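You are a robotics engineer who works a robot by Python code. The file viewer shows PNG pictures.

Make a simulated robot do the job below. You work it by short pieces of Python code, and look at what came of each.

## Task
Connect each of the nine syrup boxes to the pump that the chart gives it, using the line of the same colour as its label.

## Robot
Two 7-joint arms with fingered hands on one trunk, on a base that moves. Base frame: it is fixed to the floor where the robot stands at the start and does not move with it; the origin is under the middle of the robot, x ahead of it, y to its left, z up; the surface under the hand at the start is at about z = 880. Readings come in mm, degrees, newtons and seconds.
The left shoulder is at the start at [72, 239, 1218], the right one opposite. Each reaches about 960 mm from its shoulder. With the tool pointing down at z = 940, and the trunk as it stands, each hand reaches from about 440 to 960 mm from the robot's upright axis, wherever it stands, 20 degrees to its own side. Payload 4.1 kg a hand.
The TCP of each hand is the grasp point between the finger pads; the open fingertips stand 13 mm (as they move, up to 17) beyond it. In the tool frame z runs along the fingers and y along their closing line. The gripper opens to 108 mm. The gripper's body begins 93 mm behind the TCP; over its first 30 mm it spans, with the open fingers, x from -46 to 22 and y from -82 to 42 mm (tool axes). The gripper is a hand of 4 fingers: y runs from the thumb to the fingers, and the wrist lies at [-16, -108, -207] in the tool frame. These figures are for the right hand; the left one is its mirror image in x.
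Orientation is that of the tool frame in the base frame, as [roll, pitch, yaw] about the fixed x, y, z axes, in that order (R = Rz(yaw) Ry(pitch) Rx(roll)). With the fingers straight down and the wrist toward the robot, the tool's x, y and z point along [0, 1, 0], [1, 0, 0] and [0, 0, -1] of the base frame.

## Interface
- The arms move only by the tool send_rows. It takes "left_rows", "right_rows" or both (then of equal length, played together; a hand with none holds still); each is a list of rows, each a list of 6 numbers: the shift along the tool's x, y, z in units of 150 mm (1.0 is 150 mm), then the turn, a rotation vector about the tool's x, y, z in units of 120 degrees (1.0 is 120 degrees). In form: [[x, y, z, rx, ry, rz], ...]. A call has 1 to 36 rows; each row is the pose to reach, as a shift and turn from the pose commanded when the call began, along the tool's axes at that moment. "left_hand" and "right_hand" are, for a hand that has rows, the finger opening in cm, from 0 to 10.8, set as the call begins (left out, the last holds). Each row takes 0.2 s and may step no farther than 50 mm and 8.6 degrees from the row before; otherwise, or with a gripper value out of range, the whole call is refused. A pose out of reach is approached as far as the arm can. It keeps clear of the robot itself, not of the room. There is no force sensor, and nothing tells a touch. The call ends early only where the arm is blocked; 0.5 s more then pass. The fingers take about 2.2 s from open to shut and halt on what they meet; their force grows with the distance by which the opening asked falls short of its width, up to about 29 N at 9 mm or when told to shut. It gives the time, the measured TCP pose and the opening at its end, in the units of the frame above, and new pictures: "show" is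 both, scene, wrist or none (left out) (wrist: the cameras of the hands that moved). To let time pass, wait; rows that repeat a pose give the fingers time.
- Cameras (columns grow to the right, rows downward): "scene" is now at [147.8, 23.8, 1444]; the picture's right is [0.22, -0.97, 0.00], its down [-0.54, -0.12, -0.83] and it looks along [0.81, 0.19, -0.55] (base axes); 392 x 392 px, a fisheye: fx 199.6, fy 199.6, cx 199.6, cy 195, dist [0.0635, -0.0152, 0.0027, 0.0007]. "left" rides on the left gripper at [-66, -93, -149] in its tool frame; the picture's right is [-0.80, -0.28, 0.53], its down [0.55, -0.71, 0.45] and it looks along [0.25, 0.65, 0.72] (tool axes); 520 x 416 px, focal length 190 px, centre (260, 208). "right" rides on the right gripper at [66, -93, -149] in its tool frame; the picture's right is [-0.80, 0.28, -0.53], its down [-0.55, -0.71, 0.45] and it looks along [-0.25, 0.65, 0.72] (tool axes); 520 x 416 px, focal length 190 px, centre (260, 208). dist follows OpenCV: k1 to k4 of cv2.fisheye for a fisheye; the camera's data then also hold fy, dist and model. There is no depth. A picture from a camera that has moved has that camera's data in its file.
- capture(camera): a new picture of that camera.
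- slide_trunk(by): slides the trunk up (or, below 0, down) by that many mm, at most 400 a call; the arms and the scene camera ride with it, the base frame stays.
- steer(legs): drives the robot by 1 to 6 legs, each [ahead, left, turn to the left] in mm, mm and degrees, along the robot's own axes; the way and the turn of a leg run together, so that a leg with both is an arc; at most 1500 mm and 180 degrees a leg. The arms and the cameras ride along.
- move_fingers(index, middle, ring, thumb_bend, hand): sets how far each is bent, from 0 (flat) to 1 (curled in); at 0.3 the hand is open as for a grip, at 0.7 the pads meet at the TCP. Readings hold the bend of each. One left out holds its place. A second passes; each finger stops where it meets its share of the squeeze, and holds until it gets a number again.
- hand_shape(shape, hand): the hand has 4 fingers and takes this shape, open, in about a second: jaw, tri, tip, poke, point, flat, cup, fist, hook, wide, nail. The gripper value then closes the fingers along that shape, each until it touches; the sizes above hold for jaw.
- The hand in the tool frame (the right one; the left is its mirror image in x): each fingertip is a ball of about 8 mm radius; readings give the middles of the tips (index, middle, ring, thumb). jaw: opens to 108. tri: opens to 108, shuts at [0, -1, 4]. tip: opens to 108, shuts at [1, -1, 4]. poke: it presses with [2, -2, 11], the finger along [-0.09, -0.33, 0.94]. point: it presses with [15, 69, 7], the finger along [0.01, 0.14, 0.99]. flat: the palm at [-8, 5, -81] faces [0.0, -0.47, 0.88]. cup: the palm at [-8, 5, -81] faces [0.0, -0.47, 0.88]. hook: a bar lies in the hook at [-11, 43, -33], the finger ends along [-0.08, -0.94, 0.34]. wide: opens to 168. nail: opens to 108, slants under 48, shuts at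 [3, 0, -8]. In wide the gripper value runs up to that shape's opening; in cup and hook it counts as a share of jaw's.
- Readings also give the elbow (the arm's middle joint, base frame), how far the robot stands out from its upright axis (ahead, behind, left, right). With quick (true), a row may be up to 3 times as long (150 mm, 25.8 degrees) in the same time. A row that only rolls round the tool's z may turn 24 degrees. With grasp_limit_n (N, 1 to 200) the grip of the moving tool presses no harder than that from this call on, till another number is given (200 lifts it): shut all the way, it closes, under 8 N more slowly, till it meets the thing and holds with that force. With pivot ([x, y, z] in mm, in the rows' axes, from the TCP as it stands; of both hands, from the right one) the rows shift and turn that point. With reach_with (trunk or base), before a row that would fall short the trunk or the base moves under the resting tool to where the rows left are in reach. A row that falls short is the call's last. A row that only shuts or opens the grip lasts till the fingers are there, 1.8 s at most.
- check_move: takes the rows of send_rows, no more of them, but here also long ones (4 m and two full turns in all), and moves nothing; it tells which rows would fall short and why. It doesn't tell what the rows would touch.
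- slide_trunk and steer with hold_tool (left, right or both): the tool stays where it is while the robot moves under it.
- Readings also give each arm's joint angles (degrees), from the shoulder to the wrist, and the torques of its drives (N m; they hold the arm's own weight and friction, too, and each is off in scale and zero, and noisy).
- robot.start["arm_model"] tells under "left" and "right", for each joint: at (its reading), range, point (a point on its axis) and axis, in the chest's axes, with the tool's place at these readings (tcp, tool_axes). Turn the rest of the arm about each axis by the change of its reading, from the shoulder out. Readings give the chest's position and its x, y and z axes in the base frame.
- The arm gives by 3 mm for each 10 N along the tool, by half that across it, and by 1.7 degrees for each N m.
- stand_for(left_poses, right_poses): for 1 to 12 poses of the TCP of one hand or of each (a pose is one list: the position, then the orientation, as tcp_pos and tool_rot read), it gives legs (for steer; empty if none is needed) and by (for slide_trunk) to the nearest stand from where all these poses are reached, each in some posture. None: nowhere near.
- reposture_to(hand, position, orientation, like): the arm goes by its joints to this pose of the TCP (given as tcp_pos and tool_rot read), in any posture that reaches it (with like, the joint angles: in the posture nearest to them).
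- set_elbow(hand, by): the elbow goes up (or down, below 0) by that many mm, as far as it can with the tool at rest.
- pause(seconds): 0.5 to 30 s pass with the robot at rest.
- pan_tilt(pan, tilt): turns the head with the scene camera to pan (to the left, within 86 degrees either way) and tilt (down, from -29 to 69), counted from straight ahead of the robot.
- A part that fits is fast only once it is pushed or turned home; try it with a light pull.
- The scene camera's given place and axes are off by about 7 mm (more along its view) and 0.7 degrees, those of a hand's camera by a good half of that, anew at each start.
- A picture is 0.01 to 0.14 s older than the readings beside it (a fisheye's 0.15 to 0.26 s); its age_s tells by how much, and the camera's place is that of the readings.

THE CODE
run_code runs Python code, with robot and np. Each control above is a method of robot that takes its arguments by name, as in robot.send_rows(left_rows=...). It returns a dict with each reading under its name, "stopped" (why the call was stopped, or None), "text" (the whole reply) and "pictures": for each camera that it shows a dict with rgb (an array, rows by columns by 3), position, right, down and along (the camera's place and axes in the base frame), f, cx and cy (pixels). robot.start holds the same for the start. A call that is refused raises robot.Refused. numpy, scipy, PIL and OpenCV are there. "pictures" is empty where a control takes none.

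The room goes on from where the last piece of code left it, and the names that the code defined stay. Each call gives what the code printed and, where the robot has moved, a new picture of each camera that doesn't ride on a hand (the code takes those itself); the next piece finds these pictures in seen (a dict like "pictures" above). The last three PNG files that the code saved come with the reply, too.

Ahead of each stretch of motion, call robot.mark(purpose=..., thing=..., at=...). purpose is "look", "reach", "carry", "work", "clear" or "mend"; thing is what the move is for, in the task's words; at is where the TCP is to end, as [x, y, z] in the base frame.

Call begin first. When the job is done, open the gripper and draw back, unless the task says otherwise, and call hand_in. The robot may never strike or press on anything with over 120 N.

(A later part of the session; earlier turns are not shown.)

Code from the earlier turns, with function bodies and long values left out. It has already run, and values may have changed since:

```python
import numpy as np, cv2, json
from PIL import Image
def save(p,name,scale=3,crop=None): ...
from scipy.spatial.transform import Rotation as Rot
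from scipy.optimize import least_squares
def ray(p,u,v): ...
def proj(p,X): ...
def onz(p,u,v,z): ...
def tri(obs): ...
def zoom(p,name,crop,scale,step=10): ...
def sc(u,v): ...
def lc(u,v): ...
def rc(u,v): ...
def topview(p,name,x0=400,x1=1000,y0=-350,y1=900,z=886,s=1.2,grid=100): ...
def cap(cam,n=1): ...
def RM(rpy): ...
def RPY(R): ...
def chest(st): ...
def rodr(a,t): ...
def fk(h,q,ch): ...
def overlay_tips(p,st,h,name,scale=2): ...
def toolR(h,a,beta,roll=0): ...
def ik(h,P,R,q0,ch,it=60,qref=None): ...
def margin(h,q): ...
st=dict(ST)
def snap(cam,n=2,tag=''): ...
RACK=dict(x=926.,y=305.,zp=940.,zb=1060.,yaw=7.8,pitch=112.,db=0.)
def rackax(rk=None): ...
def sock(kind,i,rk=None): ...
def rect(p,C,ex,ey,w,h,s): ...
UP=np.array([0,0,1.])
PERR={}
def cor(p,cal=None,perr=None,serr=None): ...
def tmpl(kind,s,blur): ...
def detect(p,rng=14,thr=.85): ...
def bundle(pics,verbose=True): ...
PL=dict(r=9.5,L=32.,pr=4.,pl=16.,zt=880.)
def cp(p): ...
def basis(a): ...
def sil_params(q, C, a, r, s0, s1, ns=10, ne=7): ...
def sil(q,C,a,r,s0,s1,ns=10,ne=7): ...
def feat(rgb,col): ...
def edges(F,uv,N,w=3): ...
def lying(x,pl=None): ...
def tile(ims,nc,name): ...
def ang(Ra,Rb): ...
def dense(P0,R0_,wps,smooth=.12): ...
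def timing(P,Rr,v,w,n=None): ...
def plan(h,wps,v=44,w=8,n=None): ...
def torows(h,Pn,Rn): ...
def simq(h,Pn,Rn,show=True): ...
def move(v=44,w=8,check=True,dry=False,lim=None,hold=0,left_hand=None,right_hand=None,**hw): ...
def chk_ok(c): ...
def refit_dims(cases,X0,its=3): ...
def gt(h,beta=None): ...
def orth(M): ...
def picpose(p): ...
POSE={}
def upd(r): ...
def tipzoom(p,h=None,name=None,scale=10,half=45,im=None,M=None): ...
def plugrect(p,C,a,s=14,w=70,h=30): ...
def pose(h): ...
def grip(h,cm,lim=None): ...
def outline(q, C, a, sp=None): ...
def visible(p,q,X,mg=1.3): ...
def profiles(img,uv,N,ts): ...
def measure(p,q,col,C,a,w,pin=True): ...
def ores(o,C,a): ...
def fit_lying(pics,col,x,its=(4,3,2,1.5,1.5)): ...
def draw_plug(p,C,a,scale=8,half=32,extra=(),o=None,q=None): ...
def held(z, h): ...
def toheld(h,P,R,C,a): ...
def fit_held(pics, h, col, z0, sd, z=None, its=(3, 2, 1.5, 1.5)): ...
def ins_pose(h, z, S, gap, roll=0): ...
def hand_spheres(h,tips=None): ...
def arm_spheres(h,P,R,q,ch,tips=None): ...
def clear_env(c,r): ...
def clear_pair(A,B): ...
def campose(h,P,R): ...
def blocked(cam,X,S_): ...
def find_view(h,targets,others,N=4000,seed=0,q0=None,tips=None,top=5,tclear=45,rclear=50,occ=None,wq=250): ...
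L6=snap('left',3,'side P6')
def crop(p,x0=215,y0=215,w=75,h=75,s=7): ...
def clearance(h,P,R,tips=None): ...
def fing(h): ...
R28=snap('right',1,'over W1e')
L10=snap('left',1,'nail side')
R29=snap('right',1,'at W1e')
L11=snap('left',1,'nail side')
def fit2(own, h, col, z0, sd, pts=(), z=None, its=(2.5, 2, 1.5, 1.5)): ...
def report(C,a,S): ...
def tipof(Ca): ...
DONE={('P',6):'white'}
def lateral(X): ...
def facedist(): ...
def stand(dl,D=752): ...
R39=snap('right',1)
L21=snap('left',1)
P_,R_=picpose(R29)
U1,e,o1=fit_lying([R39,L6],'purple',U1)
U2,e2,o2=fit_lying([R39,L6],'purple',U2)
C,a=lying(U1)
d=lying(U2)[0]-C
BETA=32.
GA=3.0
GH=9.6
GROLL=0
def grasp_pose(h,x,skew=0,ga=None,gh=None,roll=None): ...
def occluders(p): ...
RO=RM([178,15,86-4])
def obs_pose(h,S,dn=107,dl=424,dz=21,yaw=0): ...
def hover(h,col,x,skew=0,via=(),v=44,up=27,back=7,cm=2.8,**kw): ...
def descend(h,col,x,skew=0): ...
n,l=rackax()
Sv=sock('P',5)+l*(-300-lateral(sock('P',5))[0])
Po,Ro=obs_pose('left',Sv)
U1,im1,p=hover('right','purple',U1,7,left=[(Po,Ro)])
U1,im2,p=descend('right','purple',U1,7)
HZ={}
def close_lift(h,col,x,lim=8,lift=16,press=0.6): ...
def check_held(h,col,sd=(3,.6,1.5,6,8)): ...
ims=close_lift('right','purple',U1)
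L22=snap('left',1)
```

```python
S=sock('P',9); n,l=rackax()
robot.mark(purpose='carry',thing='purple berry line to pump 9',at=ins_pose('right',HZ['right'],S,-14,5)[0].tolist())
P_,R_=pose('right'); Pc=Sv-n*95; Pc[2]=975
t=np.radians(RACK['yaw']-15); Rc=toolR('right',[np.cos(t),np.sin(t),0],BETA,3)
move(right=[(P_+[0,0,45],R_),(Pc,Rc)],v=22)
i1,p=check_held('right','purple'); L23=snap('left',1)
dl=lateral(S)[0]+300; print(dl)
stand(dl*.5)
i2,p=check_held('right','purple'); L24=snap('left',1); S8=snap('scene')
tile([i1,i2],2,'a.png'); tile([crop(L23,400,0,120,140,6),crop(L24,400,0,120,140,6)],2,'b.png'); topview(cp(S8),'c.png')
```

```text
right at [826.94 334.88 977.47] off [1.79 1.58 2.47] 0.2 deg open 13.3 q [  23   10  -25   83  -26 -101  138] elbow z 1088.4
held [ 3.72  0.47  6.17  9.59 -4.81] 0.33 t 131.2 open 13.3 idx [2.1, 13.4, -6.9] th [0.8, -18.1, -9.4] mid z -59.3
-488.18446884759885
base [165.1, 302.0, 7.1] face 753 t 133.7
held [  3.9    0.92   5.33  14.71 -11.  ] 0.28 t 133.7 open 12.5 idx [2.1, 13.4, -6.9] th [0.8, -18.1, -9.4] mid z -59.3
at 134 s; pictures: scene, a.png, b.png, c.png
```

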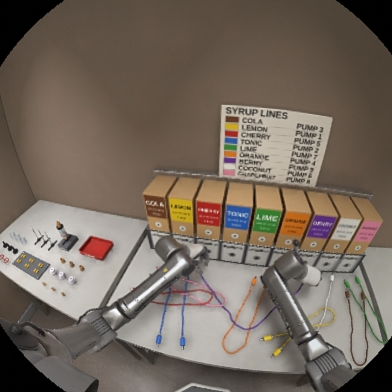

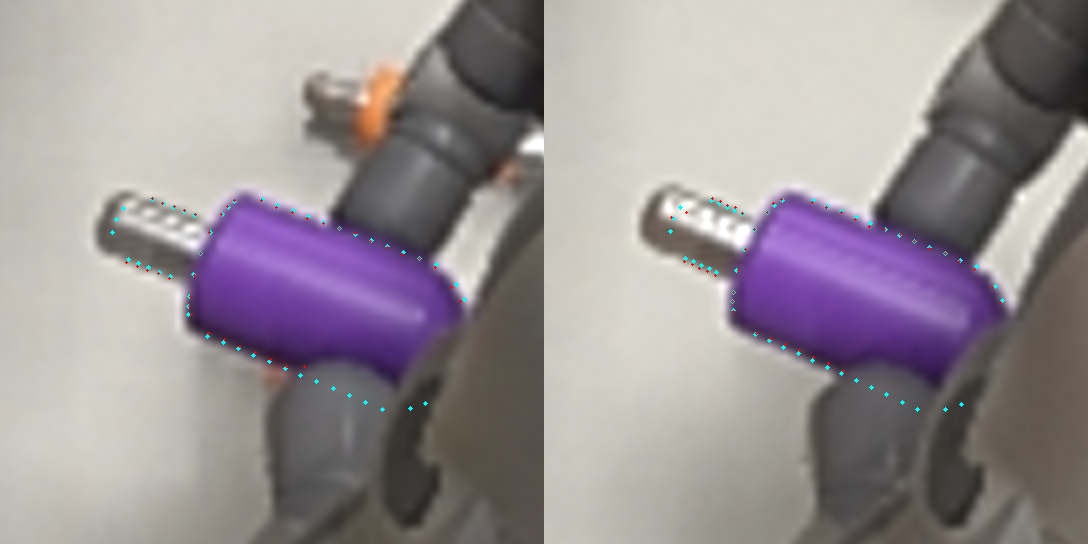

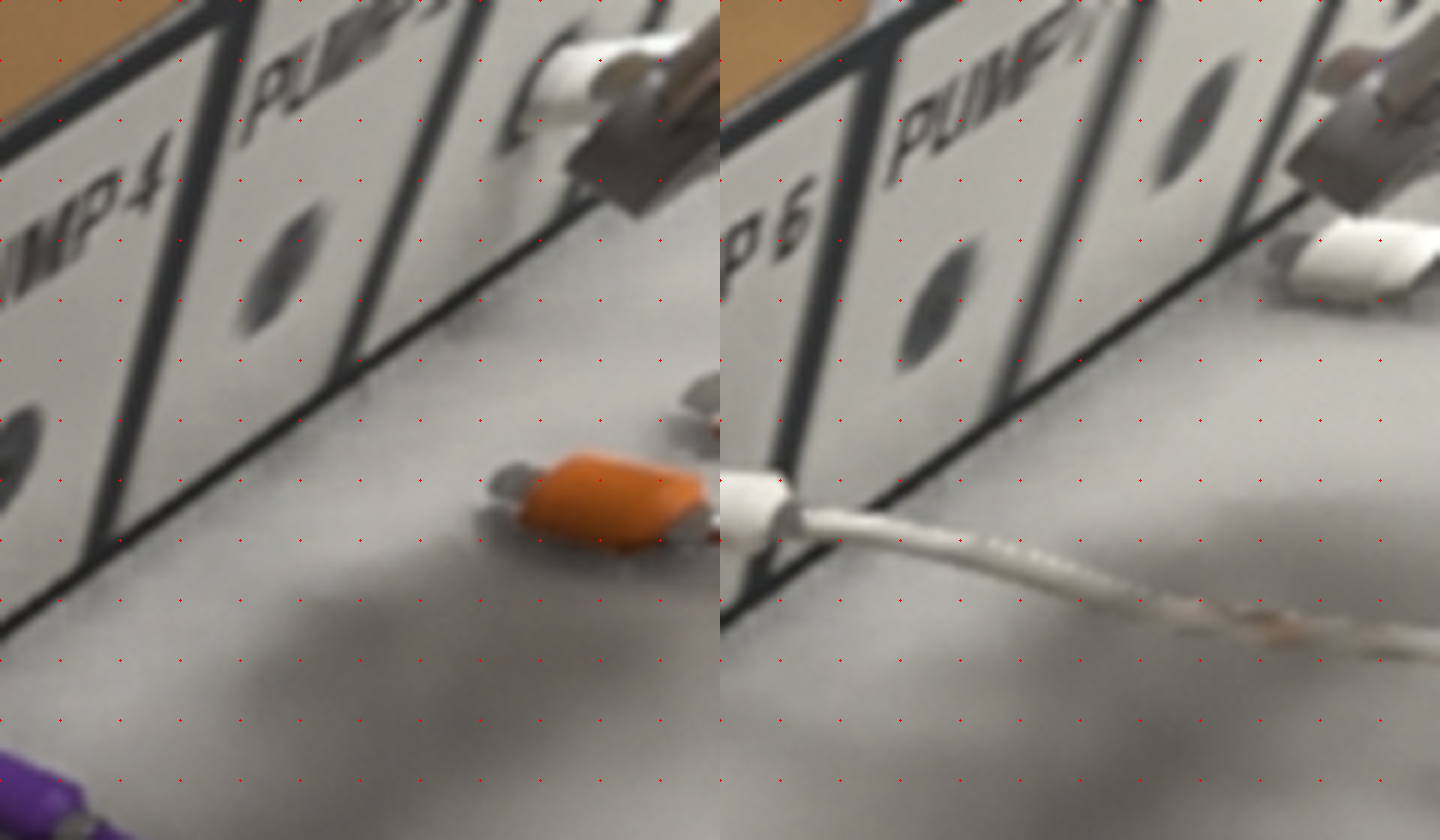

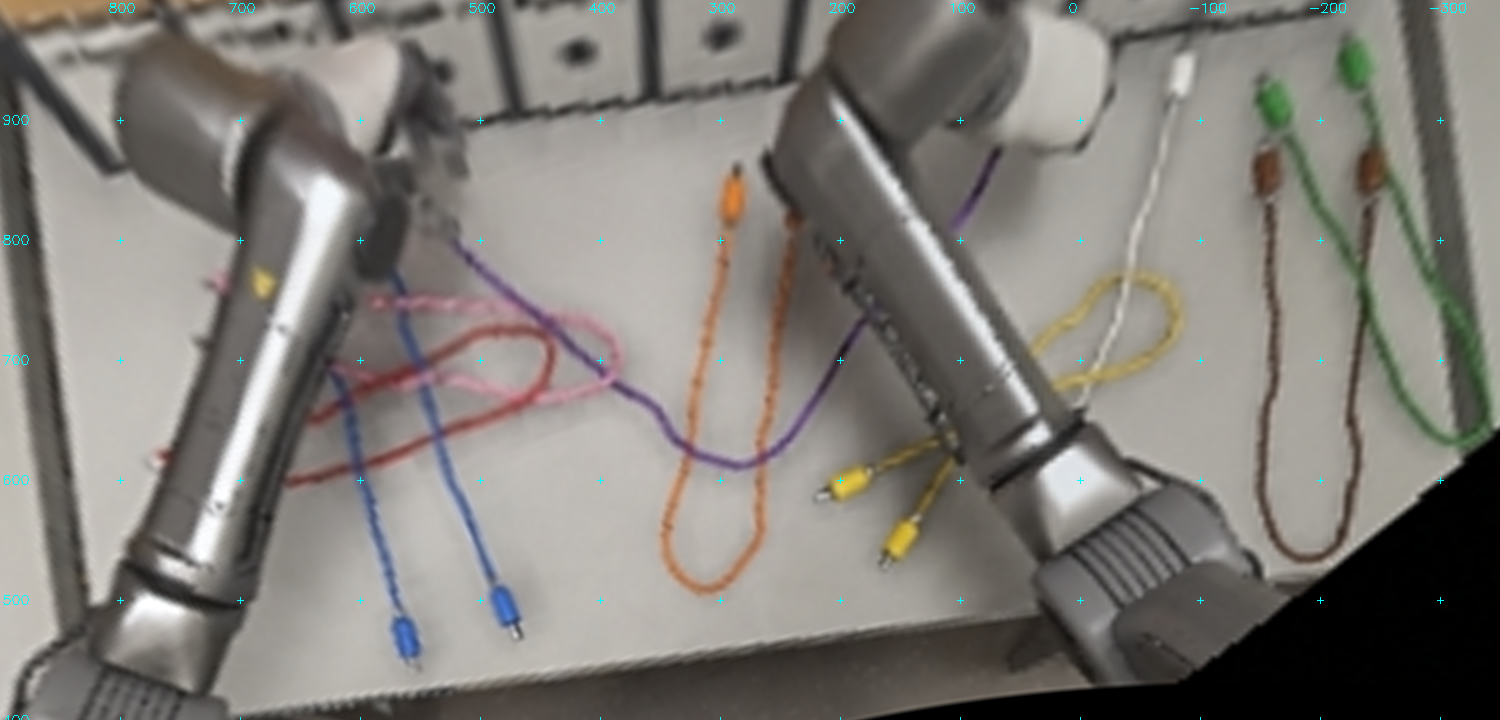

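```python
stand(lateral(S)[0]+300)
HZ['right']=np.array([4.3,-0.6,6.5,6,0.])
i1,p=check_held('right','purple',sd=(3,.6,1,4,1))
Pi,Ri=ins_pose('right',HZ['right'],S,15,5); print(clearance('right',Pi,Ri))
P_,R_=pose('right')
move(right=[(Pi,Ri)],v=20,w=5)
i2,Ro_=check_held('right','purple',sd=(3,.6,1,5,1)); Lo_=snap('left',1); Ro_=snap('right',1)
def local(p,skip=()):
    # detect free sockets and fit this picture's small pose error to them
    det={k:v for k,v in detect(p,rng=8,thr=.88).items() if k not in DONE and k not in skip}; p['det']=det
    if not det: return 0
    ks=list(det); X=np.array([sock(*k) for k in ks]); U=np.array([det[k][0] for k in ks])
    f=lambda e:np.r_[(np.atleast_2d(proj(cor(p,None,e),X))-U).ravel()/.15,e/np.array([.6,.6,.6,.1,.1,.1])]
    s=least_squares(f,np.zeros(6),loss='soft_l1',f_scale=2); PERR[p['id']]=s.x
    return [k[0]+str(k[1]) for k in ks],np.round(s.x,2).tolist(),round(float(np.abs(s.fun[:-6]).max()*.15),2)
print(local(Ro_),local(Lo_))
def world(p,z):
    P,R=picpose(p); c,a=held(z,p['cam']); C=P+R@c; a=R@a
    q0=cor(p); q1=cp(p); M0=np.stack([q0['right'],q0['down'],q0['along']],1); M1=np.stack([q1['right'],q1['down'],q1['along']],1); D=M1@M0.T
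    return q1['position']+D@(C-q0['position']),D@a
Ca=world(Ro_,HZ['right']); report(*Ca,S)
Image.fromarray(np.vstack([plugrect(Lo_,*Ca,s=12,w=110,h=40),plugrect(Ro_,*Ca,s=12,w=110,h=36)])).save('b.png'); tile([i1,i2],2,'a.png')
```

```text
base [201.4, 60.9, 7.6] face 749 t 135.9
held [ 3.74  0.59  6.38 11.73  0.32] 0.42 t 135.9 open 12.5 idx [2.1, 13.4, -6.9] th [0.8, -18.1, -9.4] mid z -59.3
(np.float64(37.5), np.float64(45.2))
right at [ 936.71 -146.18  932.85] off [-1.5  -0.34 -0.18] 0.4 deg open 11.2 q [ 21  19 -28  81 -15 -76 125] elbow z 1093.5
held [ 3.95  0.68  5.68 13.04  0.43] 0.41 t 138.3 open 11.2 idx [2.8, 11.6, -7.7] th [0.7, -17.4, -7.1] mid z -63.3
(['P8', 'P9', 'B9'], [0.63, 0.05, 0.27, 0.01, 0.01, -0.03], 0.07) (['P7', 'P8', 'P9', 'B5', 'B6'], [-0.05, -0.2, -0.84, 0.06, -0.0, -0.03], 0.14)
pin end: gap 16.8 left -1.4 up -1.2 | yaw -1.7 pitch -0.1
at 138 s; pictures: scene, b.png, a.png
```

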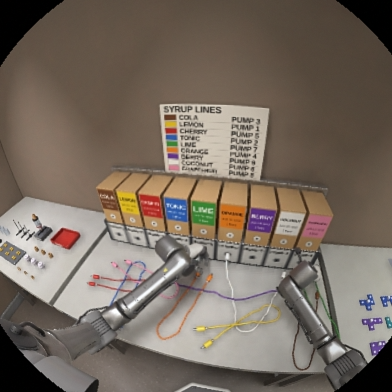

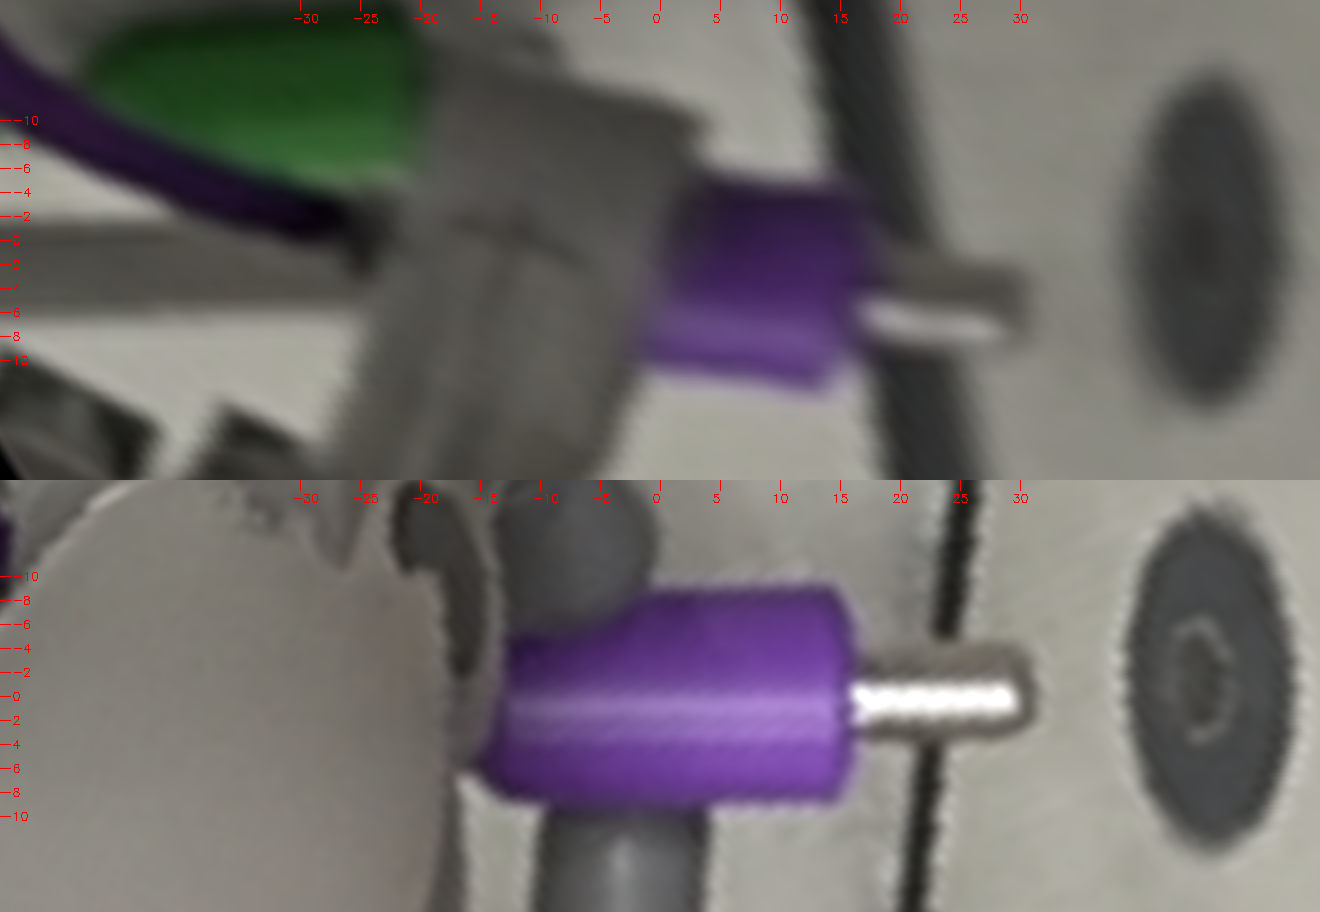

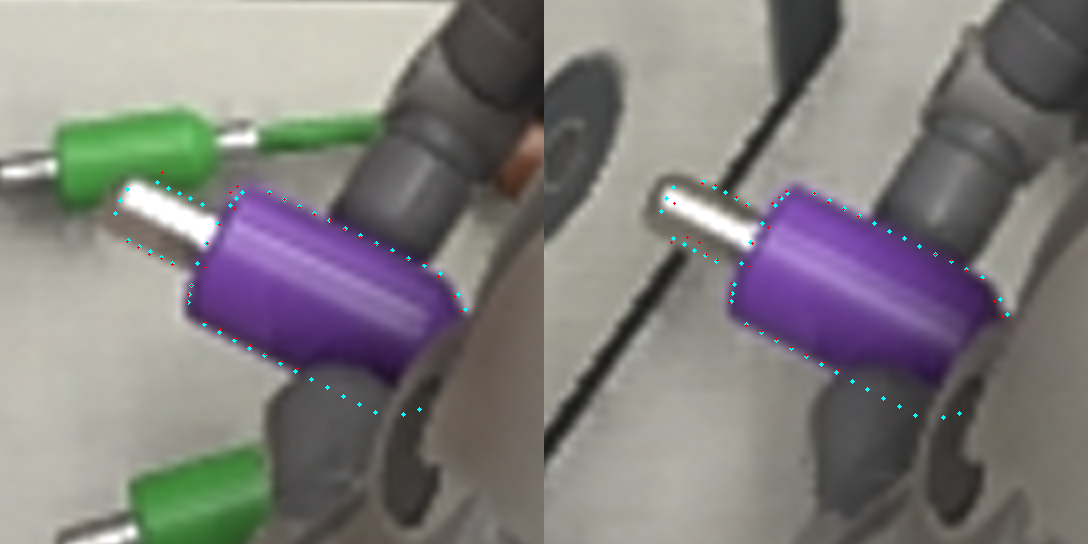

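```python
def visible(p,q,X,mg=1.3):
    d=X-q['position']; D=np.linalg.norm(d,axis=1); d=d/D[:,None]; ok=np.ones(len(X),bool)
    if 'occ' not in p: p['occ']=occluders(p)
    for c,r in p['occ']:
        w=c-q['position']; s=d@w; dist=np.sqrt(np.maximum(w@w-s*s,0)); ok&=~((dist<r+mg)&(s<D+4))
    return ok
def fitboth(own,oth,col,z0,starts=(-4,2,8,14,20,28),sd=(4,1,2,15,20),pts=()):
    h=own['cam']; oth['occ']=occluders(own); qs=[cp(own),cp(oth)]; best=[]; sd=np.array(sd,float)
    P,R=picpose(own); q0=cor(own); M0=np.stack([q0['right'],q0['down'],q0['along']],1); M1=np.stack([qs[0]['right'],qs[0]['down'],qs[0]['along']],1); D=M1@M0.T
    def W(z): c,a=held(z,h); return qs[0]['position']+D@(P+R@c-q0['position']),D@R@a
    def pres(z):
        C,a=W(z); out=[]
        for k,s,u,v,sg in pts:
            e=proj(qs[k],C+a*s)-[u,v]; t=proj(qs[k],C+a*(s+1))-proj(qs[k],C+a*s); t/=np.linalg.norm(t); out+=[(e[0]*t[1]-e[1]*t[0])/sg,(e@t)/(5*sg)]
        return np.array(out)
    for dp in starts:
        z=np.array(z0,float); z[3]+=-.57*(dp-z[4]); z[4]=dp
        for w in (3,2.5,2,1.5):
            obs=[measure(p,q,col,*W(z),w) for p,q in zip((own,oth),qs)]
            s=least_squares(lambda z:np.concatenate([ores(o,*W(z))/.4 for o in obs]+[pres(z),(z-z0)/sd]),z,loss='cauchy',f_scale=1.2,max_nfev=12); z=s.x
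        sc=[float((o['W']*np.exp(-.5*(ores(o,*W(z))/np.maximum(o['W'],1e-3)/.5)**2)).sum()) for o in obs]
        best.append((sc[0]+2*sc[1]-.5*float((((z-z0)/sd)**2).sum())-float((pres(z)**2).sum())*.3,z,obs,sc))
    best.sort(key=lambda b:-b[0])
    for b in best[:3]: print('  score %.1f'%b[0],np.round(b[3],1),b[1])
    HZ[h]=best[0][1]; return W(best[0][1]),best[0][2]
def rp(p,Ca,s,y):
    q=cp(p); e=np.cross(Ca[0]-q['position'],Ca[1]); e/=np.linalg.norm(e); return proj(q,Ca[0]+Ca[1]*s+e*y)
def showboth(own,oth,Ca,obs=None,S=None,name='b.png',s=12,w=100,h=34):
    ims=[]
    for k,p in enumerate((own,oth)):
        im=plugrect(p,*Ca,s=s,w=w,h=h).copy(); q=cp(p); e=np.cross(Ca[0]-q['position'],Ca[1]); e/=np.linalg.norm(e); nn=np.cross(Ca[1],e)
        def pt(u):
            d=ray(q,*u); X=q['position']+d*((Ca[0]-q['position'])@nn)/(d@nn)-Ca[0]; return int((X@Ca[1]+w/2)*s),int((X@e+h/2)*s)
        for u in outline(q,*Ca)[0]: cv2.circle(im,pt(u),2,(0,255,255),-1)
        if obs:
            for u,W_ in zip(obs[k]['E'],obs[k]['W']):
                if W_>.2: cv2.circle(im,pt(u),2,(255,0,0),-1)
        if S is not None: cv2.drawMarker(im,pt(proj(q,S)),(0,255,0),cv2.MARKER_CROSS,14,1)
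        ims.append(im)
    Image.fromarray(np.vstack(ims)).save(name)
Ca,obs=fitboth(Ro_,Lo_,'purple',np.array([4.5,-1,7,9,7.])); report(*Ca,S); showboth(Ro_,Lo_,Ca,obs,S)
```

```text
score 61.9 [27.9 17.2] [ 4.25 -0.59  8.27  6.72 11.6 ]
  score 61.7 [27.9 17.1] [ 4.25 -0.58  8.27  6.71 11.63]
  score 61.7 [27.8 17.1] [ 4.25 -0.58  8.26  6.72 11.65]
pin end: gap 17.4 left 2.2 up 7.1 | yaw 3.6 pitch 11.5
at 138 s; pictures: b.png
```

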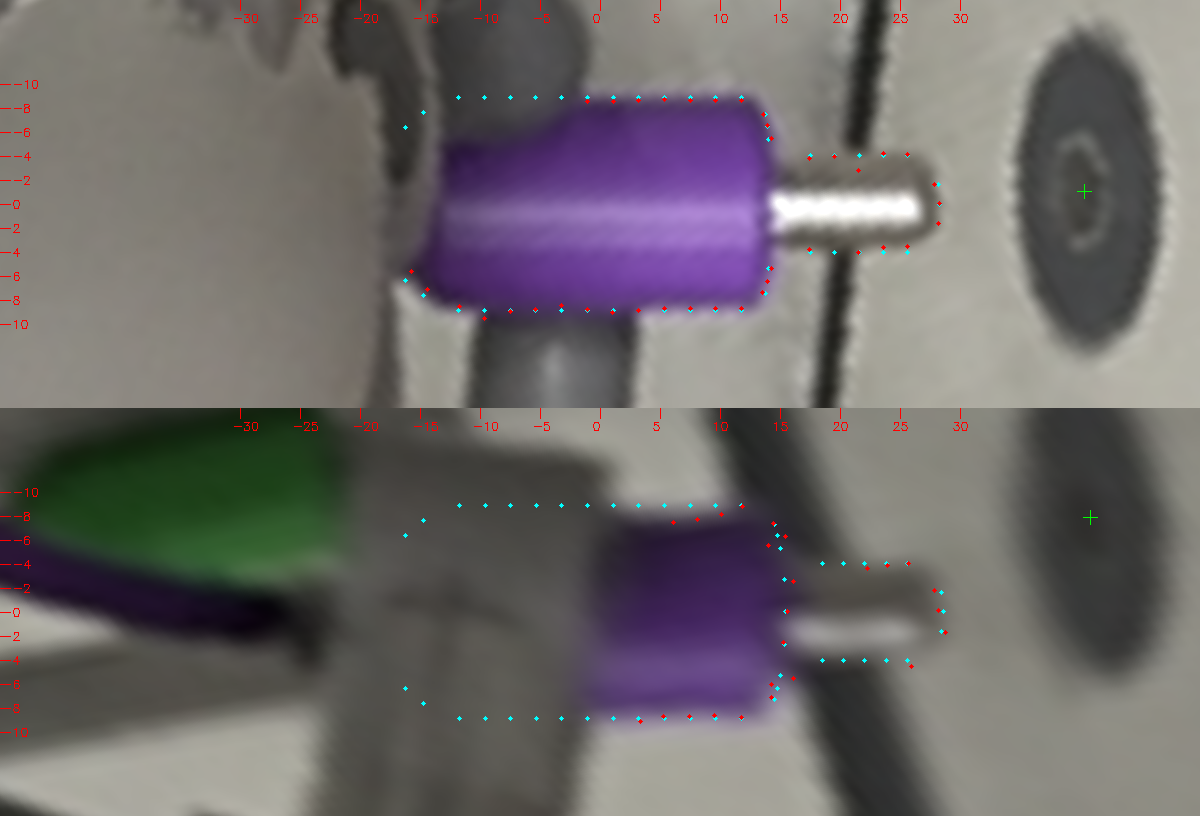

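```python
def hand_spheres(h,tips=None):
    m=np.array([1 if h=='right' else -1,1,1]); tp=np.array(st[h+'_fingertips'] if tips is None else tips)*m
    S_=[((-12,15,-95),33),((-12,-15,-110),34),((-12,-45,-125),36),((-16,-75,-163),42),((-16,-108,-207),55),((68,-98,-154),15),((45,-90,-158),9),((-2,-46,-75),19)]
    nail=tp[3][2]<-3
    ip=tp[3]+(np.array([-2,-24,-8.]) if nail else np.array([-2,-12,-24.])); dip=tp[0]+(np.array([3,20,-13.]) if nail else np.array([3,8,-23.]))
    for t in np.linspace(0,1,3):
        S_+=[(tp[3]*(1-t)+t*ip,8+2*t),(ip*(1-t)+t*np.array([0,-41,-52]),11+3*t),(tp[0]*(1-t)+t*dip,7.5+1.5*t),(dip*(1-t)+t*np.array([8,38,-62]),10)]
        for k,x in ((1,-10),(2,-28)): S_+=[(tp[k]*(1-t)+t*np.array([x,20,-36]),9.5),(np.array([x,20,-36])*(1-t)+t*np.array([x,34,-75]),10)]
    return np.array([np.array(c)*m for c,r in S_]),np.array([r for c,r in S_],float)
def aligned(h,Ca,S,gap,minclear=4,frac=1.):
    # turn the hand about the pin's end so that the pin is square, as far as the hand clears the rack when pushed home
    n,l=rackax(); P,R=pose(h); C,a=Ca; T=tipof(Ca); ax=np.cross(a,n); s_=np.linalg.norm(ax); D=rodr(ax/max(s_,1e-9),frac*np.arctan2(s_,a@n))
    for back in np.arange(0,40,.5):
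        D2=rodr(l,-np.radians(back))@D; a2=D2@a
        Ph=S+n*(PL['pl']+1.5)-n*27.65+D2@(P-C)
        if clearance(h,Ph,D2@R)[0]>=minclear: break
    print('left tipped by %.1f, clearance when home'%back,clearance(h,Ph,D2@R)[0])
    return S-n*gap+D2@(P-T),D2@R
def look2(h,col,S,starts=None,pts=(),name='b.png'):
    o='left' if h=='right' else 'right'
    pa=snap(h,1,'own '+col); pb=snap(o,1,'side '+col); pa2=snap(h,1,'own '+col)
    if np.abs(cv2.GaussianBlur(pa['rgb'][200:300,200:320].astype(float)/pa['rgb'][200:300,200:320].mean()-pa2['rgb'][200:300,200:320]/pa2['rgb'][200:300,200:320].mean(),(0,0),1)).max()>.15:
        print('still moving'); pb=snap(o,1,'side '+col); pa2=snap(h,1,'own '+col)
    near=[k for k in [(kk,i) for kk in 'PB' for i in range(1,10)] if np.linalg.norm(sock(*k)-S)<1]
    print(local(pa2),local(pb)); z0=HZ[h].copy()
    Ca,obs=fitboth(pa2,pb,col,z0,starts=starts or (z0[4]-6,z0[4],z0[4]+6,z0[4]+12),pts=pts); report(*Ca,S); showboth(pa2,pb,Ca,obs,S,name)
    global LAST; LAST=(pa2,pb); return Ca
def goto_rel(h,Ca_own,Pt,Rt,**kw):
    # the plug was placed by the corrected picture; take the hand's reading error out of the target
    move(**{h:[(Pt,Rt)]},**kw)
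def poseerr(p):
    # where the corrected picture puts the hand, less where the reading puts it
    P,R=picpose(p); q0=cor(p); q1=cp(p); M0=np.stack([q0['right'],q0['down'],q0['along']],1); M1=np.stack([q1['right'],q1['down'],q1['along']],1); D=M1@M0.T
    return q1['position']+D@(P-q0['position']),D@R
POSE['right']=poseerr(Ro_)
Pt,Rt=aligned('right',Ca,S,8)
move(right=[(Pt,Rt)],v=6,w=4)
Ca=look2('right','purple',S)
```

```text
left tipped by 0.5, clearance when home 5.2
right at [ 944.13 -145.4   932.06] off [0.7  0.51 0.32] 0.1 deg open 12.7 q [ 28  17 -26  74  -9 -86 120] elbow z 1111.7
(['P9'], [0.52, 0.2, 0.08, -0.02, 0.04, -0.01], 0.03) (['P7', 'P8', 'P9', 'B5', 'B6'], [-0.11, -0.15, -0.78, 0.08, 0.01, -0.03], 0.12)
  score 49.8 [26.5 11.6] [ 3.9  -0.41  8.61  8.14 12.61]
  score 49.7 [26.5 11.6] [ 3.9  -0.41  8.61  8.14 12.61]
  score 49.7 [26.5 11.6] [ 3.9  -0.41  8.61  8.14 12.61]
pin end: gap 8.2 left -0.6 up 0.9 | yaw -1.4 pitch 1.2
at 140 s; pictures: scene, b.png
```

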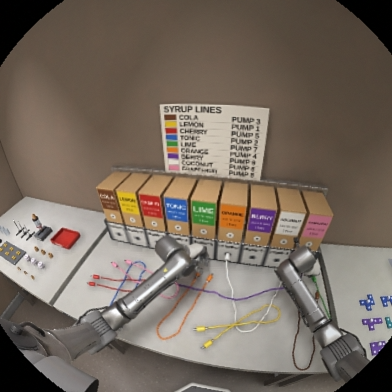

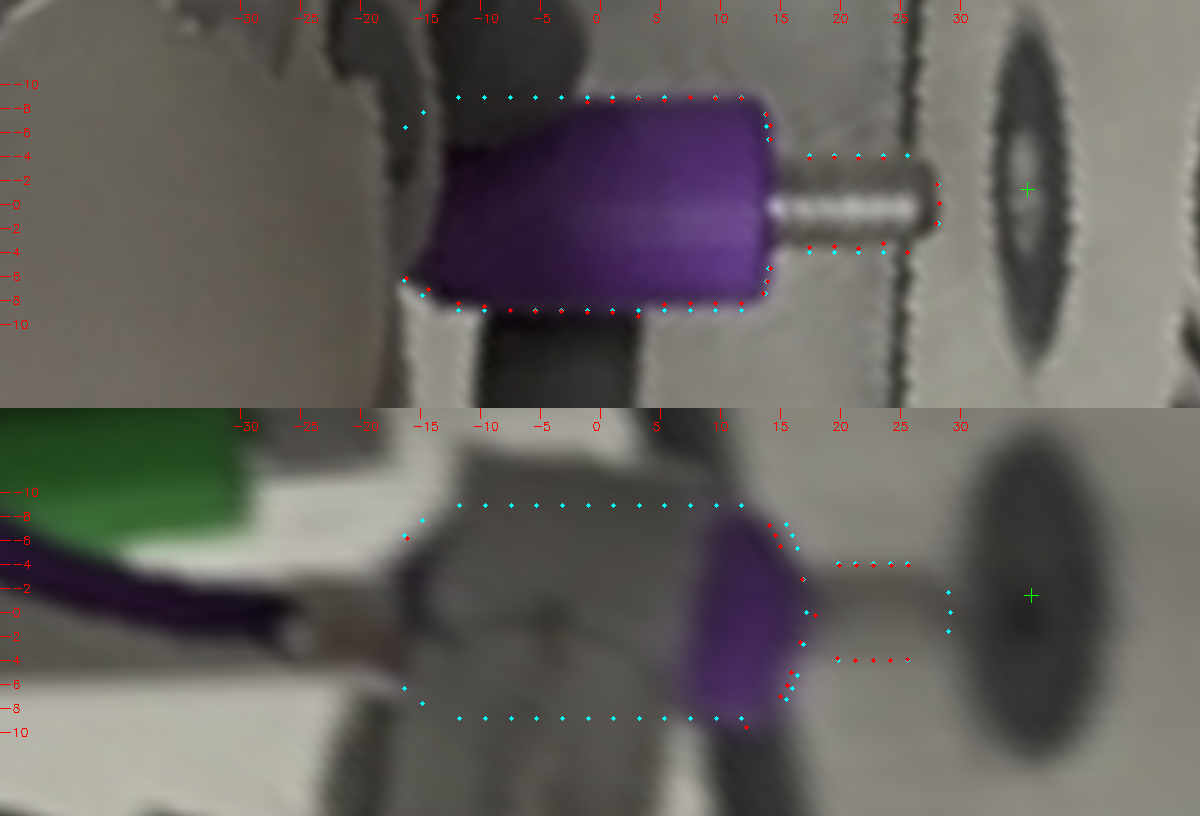

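```python
def own_gap(h,col,S):
    p=snap(h,1,'in '+col); z,e,obs,Ca=fit_held([p],h,col,HZ[h],np.array([5,.4,.4,.7,.7]),its=(4,3,2,1.5))
    g=float((S-Ca[0])@rackax()[0]-PL['L']/2); return g,z,p
def enter(h,col,Ca,S,depth=5):
    n,l=rackax(); P,R=poseerr(LAST[0]); POSE[h]=(P,R); T=tipof(Ca); g=float((S-T)@n)
    P1=P+(S-n*1.5-T); P2=P+(S+n*depth-T)
    Pn=([P+(P1-P)*.6] if g>5 else [])+[P1,P1+(P2-P1)*.5,P2]
    upd(robot.send_rows(**{h+'_rows':torows(h,Pn,[R]*len(Pn))}))
    g,z,p=own_gap(h,col,S); print('entered: body to face %.1f (free would be %.1f), slip %.1f, hand off'%(g,PL['pl']-depth,z[0]-HZ[h][0]),pose(h)[0]-P2,fing(h)); return g,p
def showseat(h,S,name='b.png'):
    o='left' if h=='right' else 'right'; n,l=rackax(); pb=snap(o,1,'seat'); pa=snap(h,1,'seat'); local(pb)
    Image.fromarray(np.vstack([plugrect(pa,S-n*13.25,n,s=10,w=100,h=34),plugrect(pb,S-n*13.25,n,s=10,w=100,h=34)])).save(name)
robot.mark(purpose='work',thing='purple berry line into pump 9',at=(pose('right')[0]+n*22.6).tolist())
g,p=enter('right','purple',Ca,S); showseat('right',S)
```

```text
entered: body to face 10.3 (free would be 9.4), slip -0.2, hand off [-0.96  1.36 -1.3 ] t 141.1 open 13.0 idx [2.8, 12.5, -7.3] th [1.0, -16.8, -9.0] mid z -63.1
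at 141 s; pictures: scene, b.png
```

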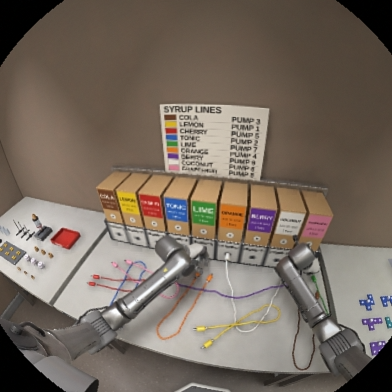

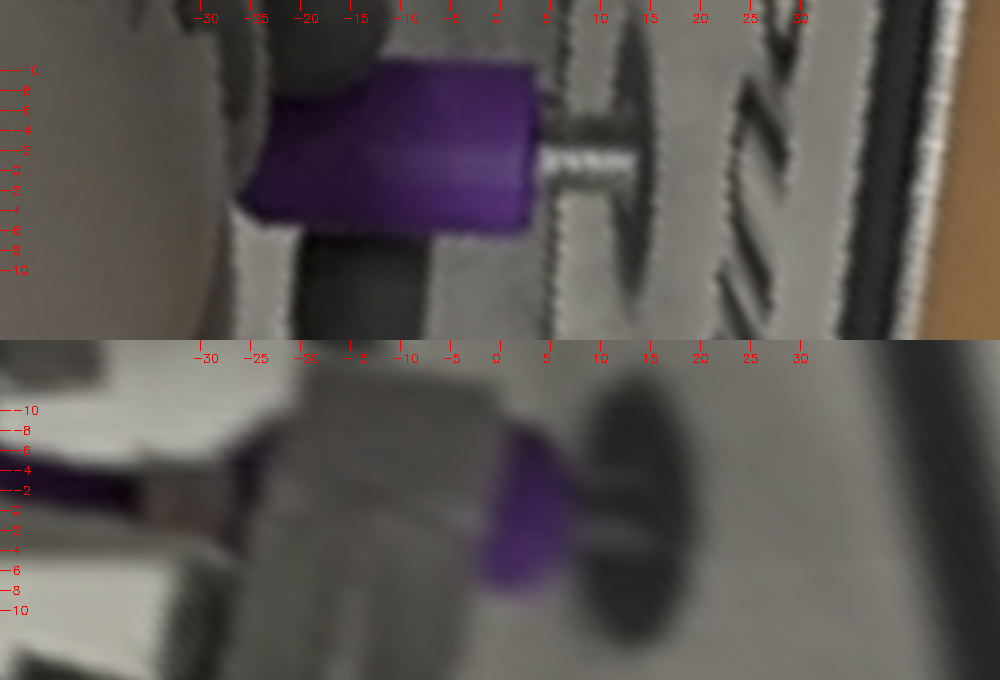

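```python
def push(h,col,S,dist,lat=(0,0)):
    n,l=rackax(); P,R=pose(h); tgt=P+n*dist+l*lat[0]+UP*lat[1]
    k=max(2,int(np.ceil(dist/3.5))); f=np.linspace(0,1,k+1)[1:]
    upd(robot.send_rows(**{h+'_rows':torows(h,[P+(tgt-P)*x for x in f],[R]*k),h+'_hand':0,'grasp_limit_n':20}))
    g,z,p=own_gap(h,col,S); short=float((tgt-pose(h)[0])@n)
    print('pushed: body to face %.1f slip %.1f arm short %.1f j6 %.2f clear %.1f'%(g,z[0]-HZ[h][0],short,st[h+'_joint torques'][5],clearance(h,*pose(h))[0]),fing(h)); return g,short,p
def pull(h,col,S,dist):
    n,l=rackax(); P,R=pose(h)
    upd(robot.send_rows(**{h+'_rows':torows(h,[P-n*dist*.6,P-n*dist],[R]*2)}))
    g,z,p=own_gap(h,col,S); print('pulled: body to face %.1f hand moved %.1f j6 %.2f'%(g,(pose(h)[0]-P)@n,st[h+'_joint torques'][5])); return g,p
g,short,p1=push('right','purple',S,g+4.5,(-1,0.3))
showseat('right',S,'a.png')
if g<1.3:
    g,p2=pull('right','purple',S,short+0.8+3); showseat('right',S,'b.png')
```

```text
pushed: body to face 0.8 slip -1.1 arm short 4.4 j6 2.86 clear 6.7 t 142.9 open 11.6 idx [2.7, 12.4, -8.3] th [0.9, -15.7, -9.2] mid z -63.1
pulled: body to face -0.5 hand moved 0.1 j6 -0.64
at 144 s; pictures: scene, a.png, b.png
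```

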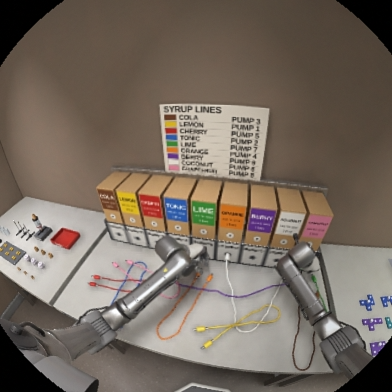

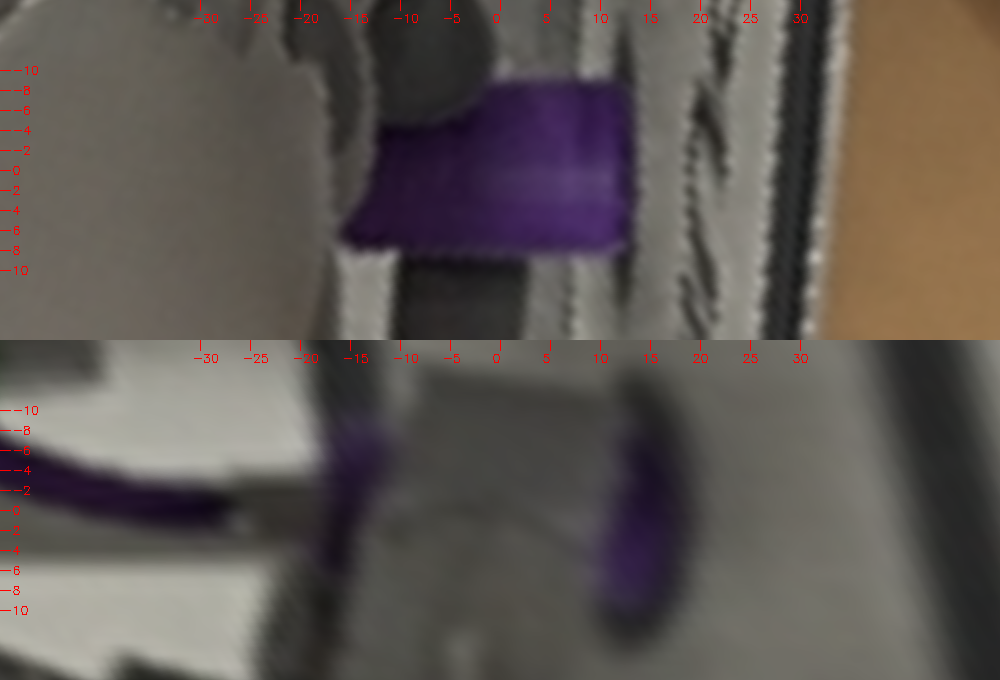

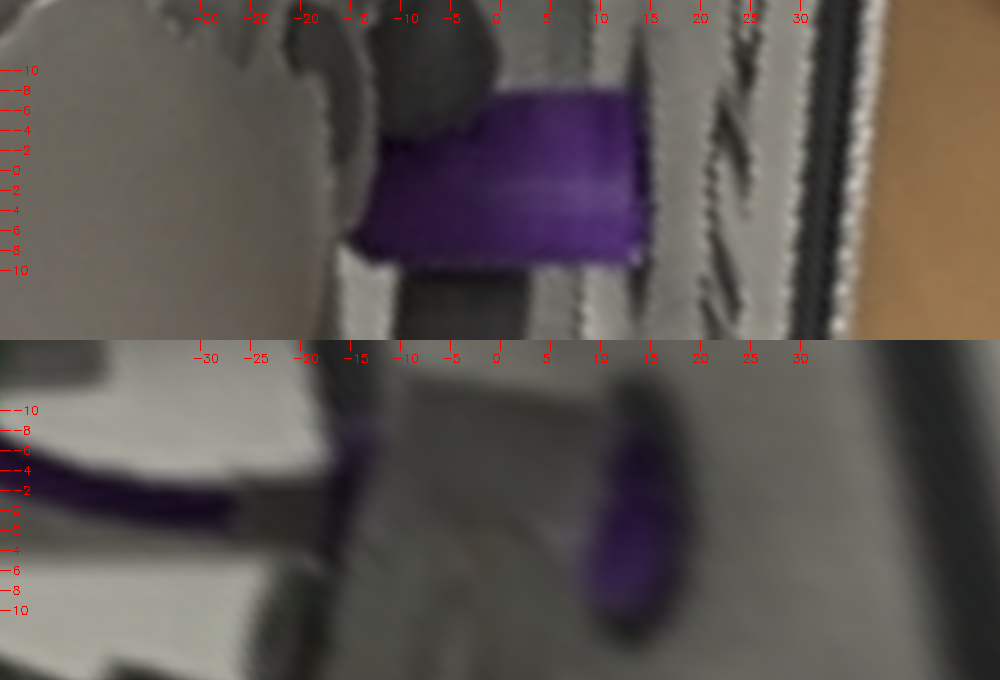

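```python
import inspect, time
ps=snap('scene',1,'now'); pl_=snap('left',1,'now'); pr=snap('right',1,'now')
save(ps,'a.png',3); 
Image.fromarray(np.vstack([cv2.resize(pl_['rgb'],None,fx=2,fy=2,interpolation=cv2.INTER_CUBIC),cv2.resize(pr['rgb'],None,fx=2,fy=2,interpolation=cv2.INTER_CUBIC)]).astype(np.uint8)).save('b.png')
topview(cp(ps),'c.png')
for k in st:
    if k not in ('text','pictures'): print(k,st[k])
```

```text
stopped None
time_s 143.8
left_tcp_pos [819.1, 267.9, 960.9]
left_tool_rot [178.2, 14.9, 82.2]
left_opening 27.4
left_shape tip
left_bend [0.59, 0.93, 0.95, 0.6]
left_fingertips [[0.1, 21.9, 4.6], [9.1, -4.0, -50.2], [27.6, -8.3, -59.1], [1.3, -24.1, 3.6]]
left_joint angles [19.8, 20.1, -27.7, 98.9, 25.3, -64.0, 26.5]
left_joint torques [16.37, 5.38, 5.21, 7.92, -1.37, 0.48, 0.23]
left_elbow [386.8, 435.7, 1091.2]
right_tcp_pos [966.5, -140.4, 932.4]
right_tool_rot [-172.8, -21.7, 12.0]
right_opening 10.1
right_shape nail
right_bend [0.72, 1.0, 1.0, 0.27]
right_fingertips [[2.4, 12.3, -8.0], [-8.7, -3.1, -63.1], [-27.3, -5.5, -70.6], [1.2, -15.5, -9.2]]
right_joint angles [30.8, 16.5, -27.1, 69.5, -7.4, -83.3, 120.2]
right_joint torques [13.98, 3.64, 1.99, 5.19, -1.06, -0.64, -0.15]
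right_elbow [539.4, -214.3, 1124.8]
trunk travel left (down, up) [-932.0, 8.0]
robot x, y, heading [201.6, 61.0, 7.6]
stands out [745.0, 289.0, 425.0, 395.0]
chest position [206.9, 63.1, 1424.9]
chest axes [[0.9918, 0.1278, -0.0045], [-0.1278, 0.9918, 0.0002], [0.0045, 0.0003, 1.0]]
head pan, tilt [13.0, 33.3]
arm_model {'left': {'at': [4.46, 57.53, 4.98, 133.18, 48.26, -88.13, 34.04], 'range': [[-66.0, 170.0], [-23.0, 147.0], [-147.0, 147.0], [2.0, 144.0], [-164.0, 164.0], [-115.0, 115.0], [-172.0, 172.0]], 'point': [[66.3, 163.7, 0.8], [68.0, 237.3, 1.0], [75.0, 334.2, -60.3], [122.5, 561.1, -198.5], [216.9, 521.8, -157.4], [398.4, 450.0, -28.7], [431.7, 450.1, -72.4]], 'axis': [[0.0009, -0.9549, -0.297], [0.9967, -0.0231, 0.0773], [-0.0609, -0.8438, 0.5332], [0.1392, -0.5361, -0.8326], [-0.679, 0.5603, -0.4743], [-0.4452, -0.8281, -0.3408], [-0.6056, -0.0019, 0.7958]], 'slides': [False, False, False, False, False, False, False], 'tcp': [507.6, 434.3, -235.2], 'tool_axes': [[-0.0003, 1.0, 0.0022], [1.0, 0.0003, 0.0047], [0.0047, 0.0022, -1.0]]}, 'right': {'at': [125.49, 44.52, -50.27, 98.25, 98.12, -115.31, 84.29], 'range': [[-66.0, 170.0], [-23.0, 147.0], [-147.0, 147.0], [2.0, 144.0], [-164.0, 164.0], [-115.0, 115.0], [-172.0, 172.0]], 'point': [[66.3, -167.6, 0.2], [83.9, -231.1, 33.0], [166.7, -264.1, 105.4], [357.4, -313.7, 289.8], [359.7, -223.8, 353.7], [369.1, -28.7, 482.0], [402.5, -28.6, 438.2]], 'axis': [[-0.0009, -0.9558, 0.294], [0.583, -0.2394, -0.7764], [0.7214, -0.2871, 0.6302], [-0.6873, -0.4088, 0.6005], [-0.1878, 0.8985, 0.3967], [0.7918, -0.1005, 0.6025], [0.6057, 0.0021, -0.7957]], 'slides': [False, False, False, False, False, False, False], 'tcp': [478.4, -11.9, 275.6], 'tool_axes': [[-0.0005, 1.0, 0.0023], [1.0, 0.0005, 0.0049], [0.0049, 0.0023,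 -1.0]]}}
right joints allow a turn about the tool's z of [90.0, -190.0]
right hand out of reach, approached as far as the arm can row 1
left joints allow a turn about the tool's z of [190.0, -120.0]
at 144 s; pictures: a.png, b.png, c.png
```

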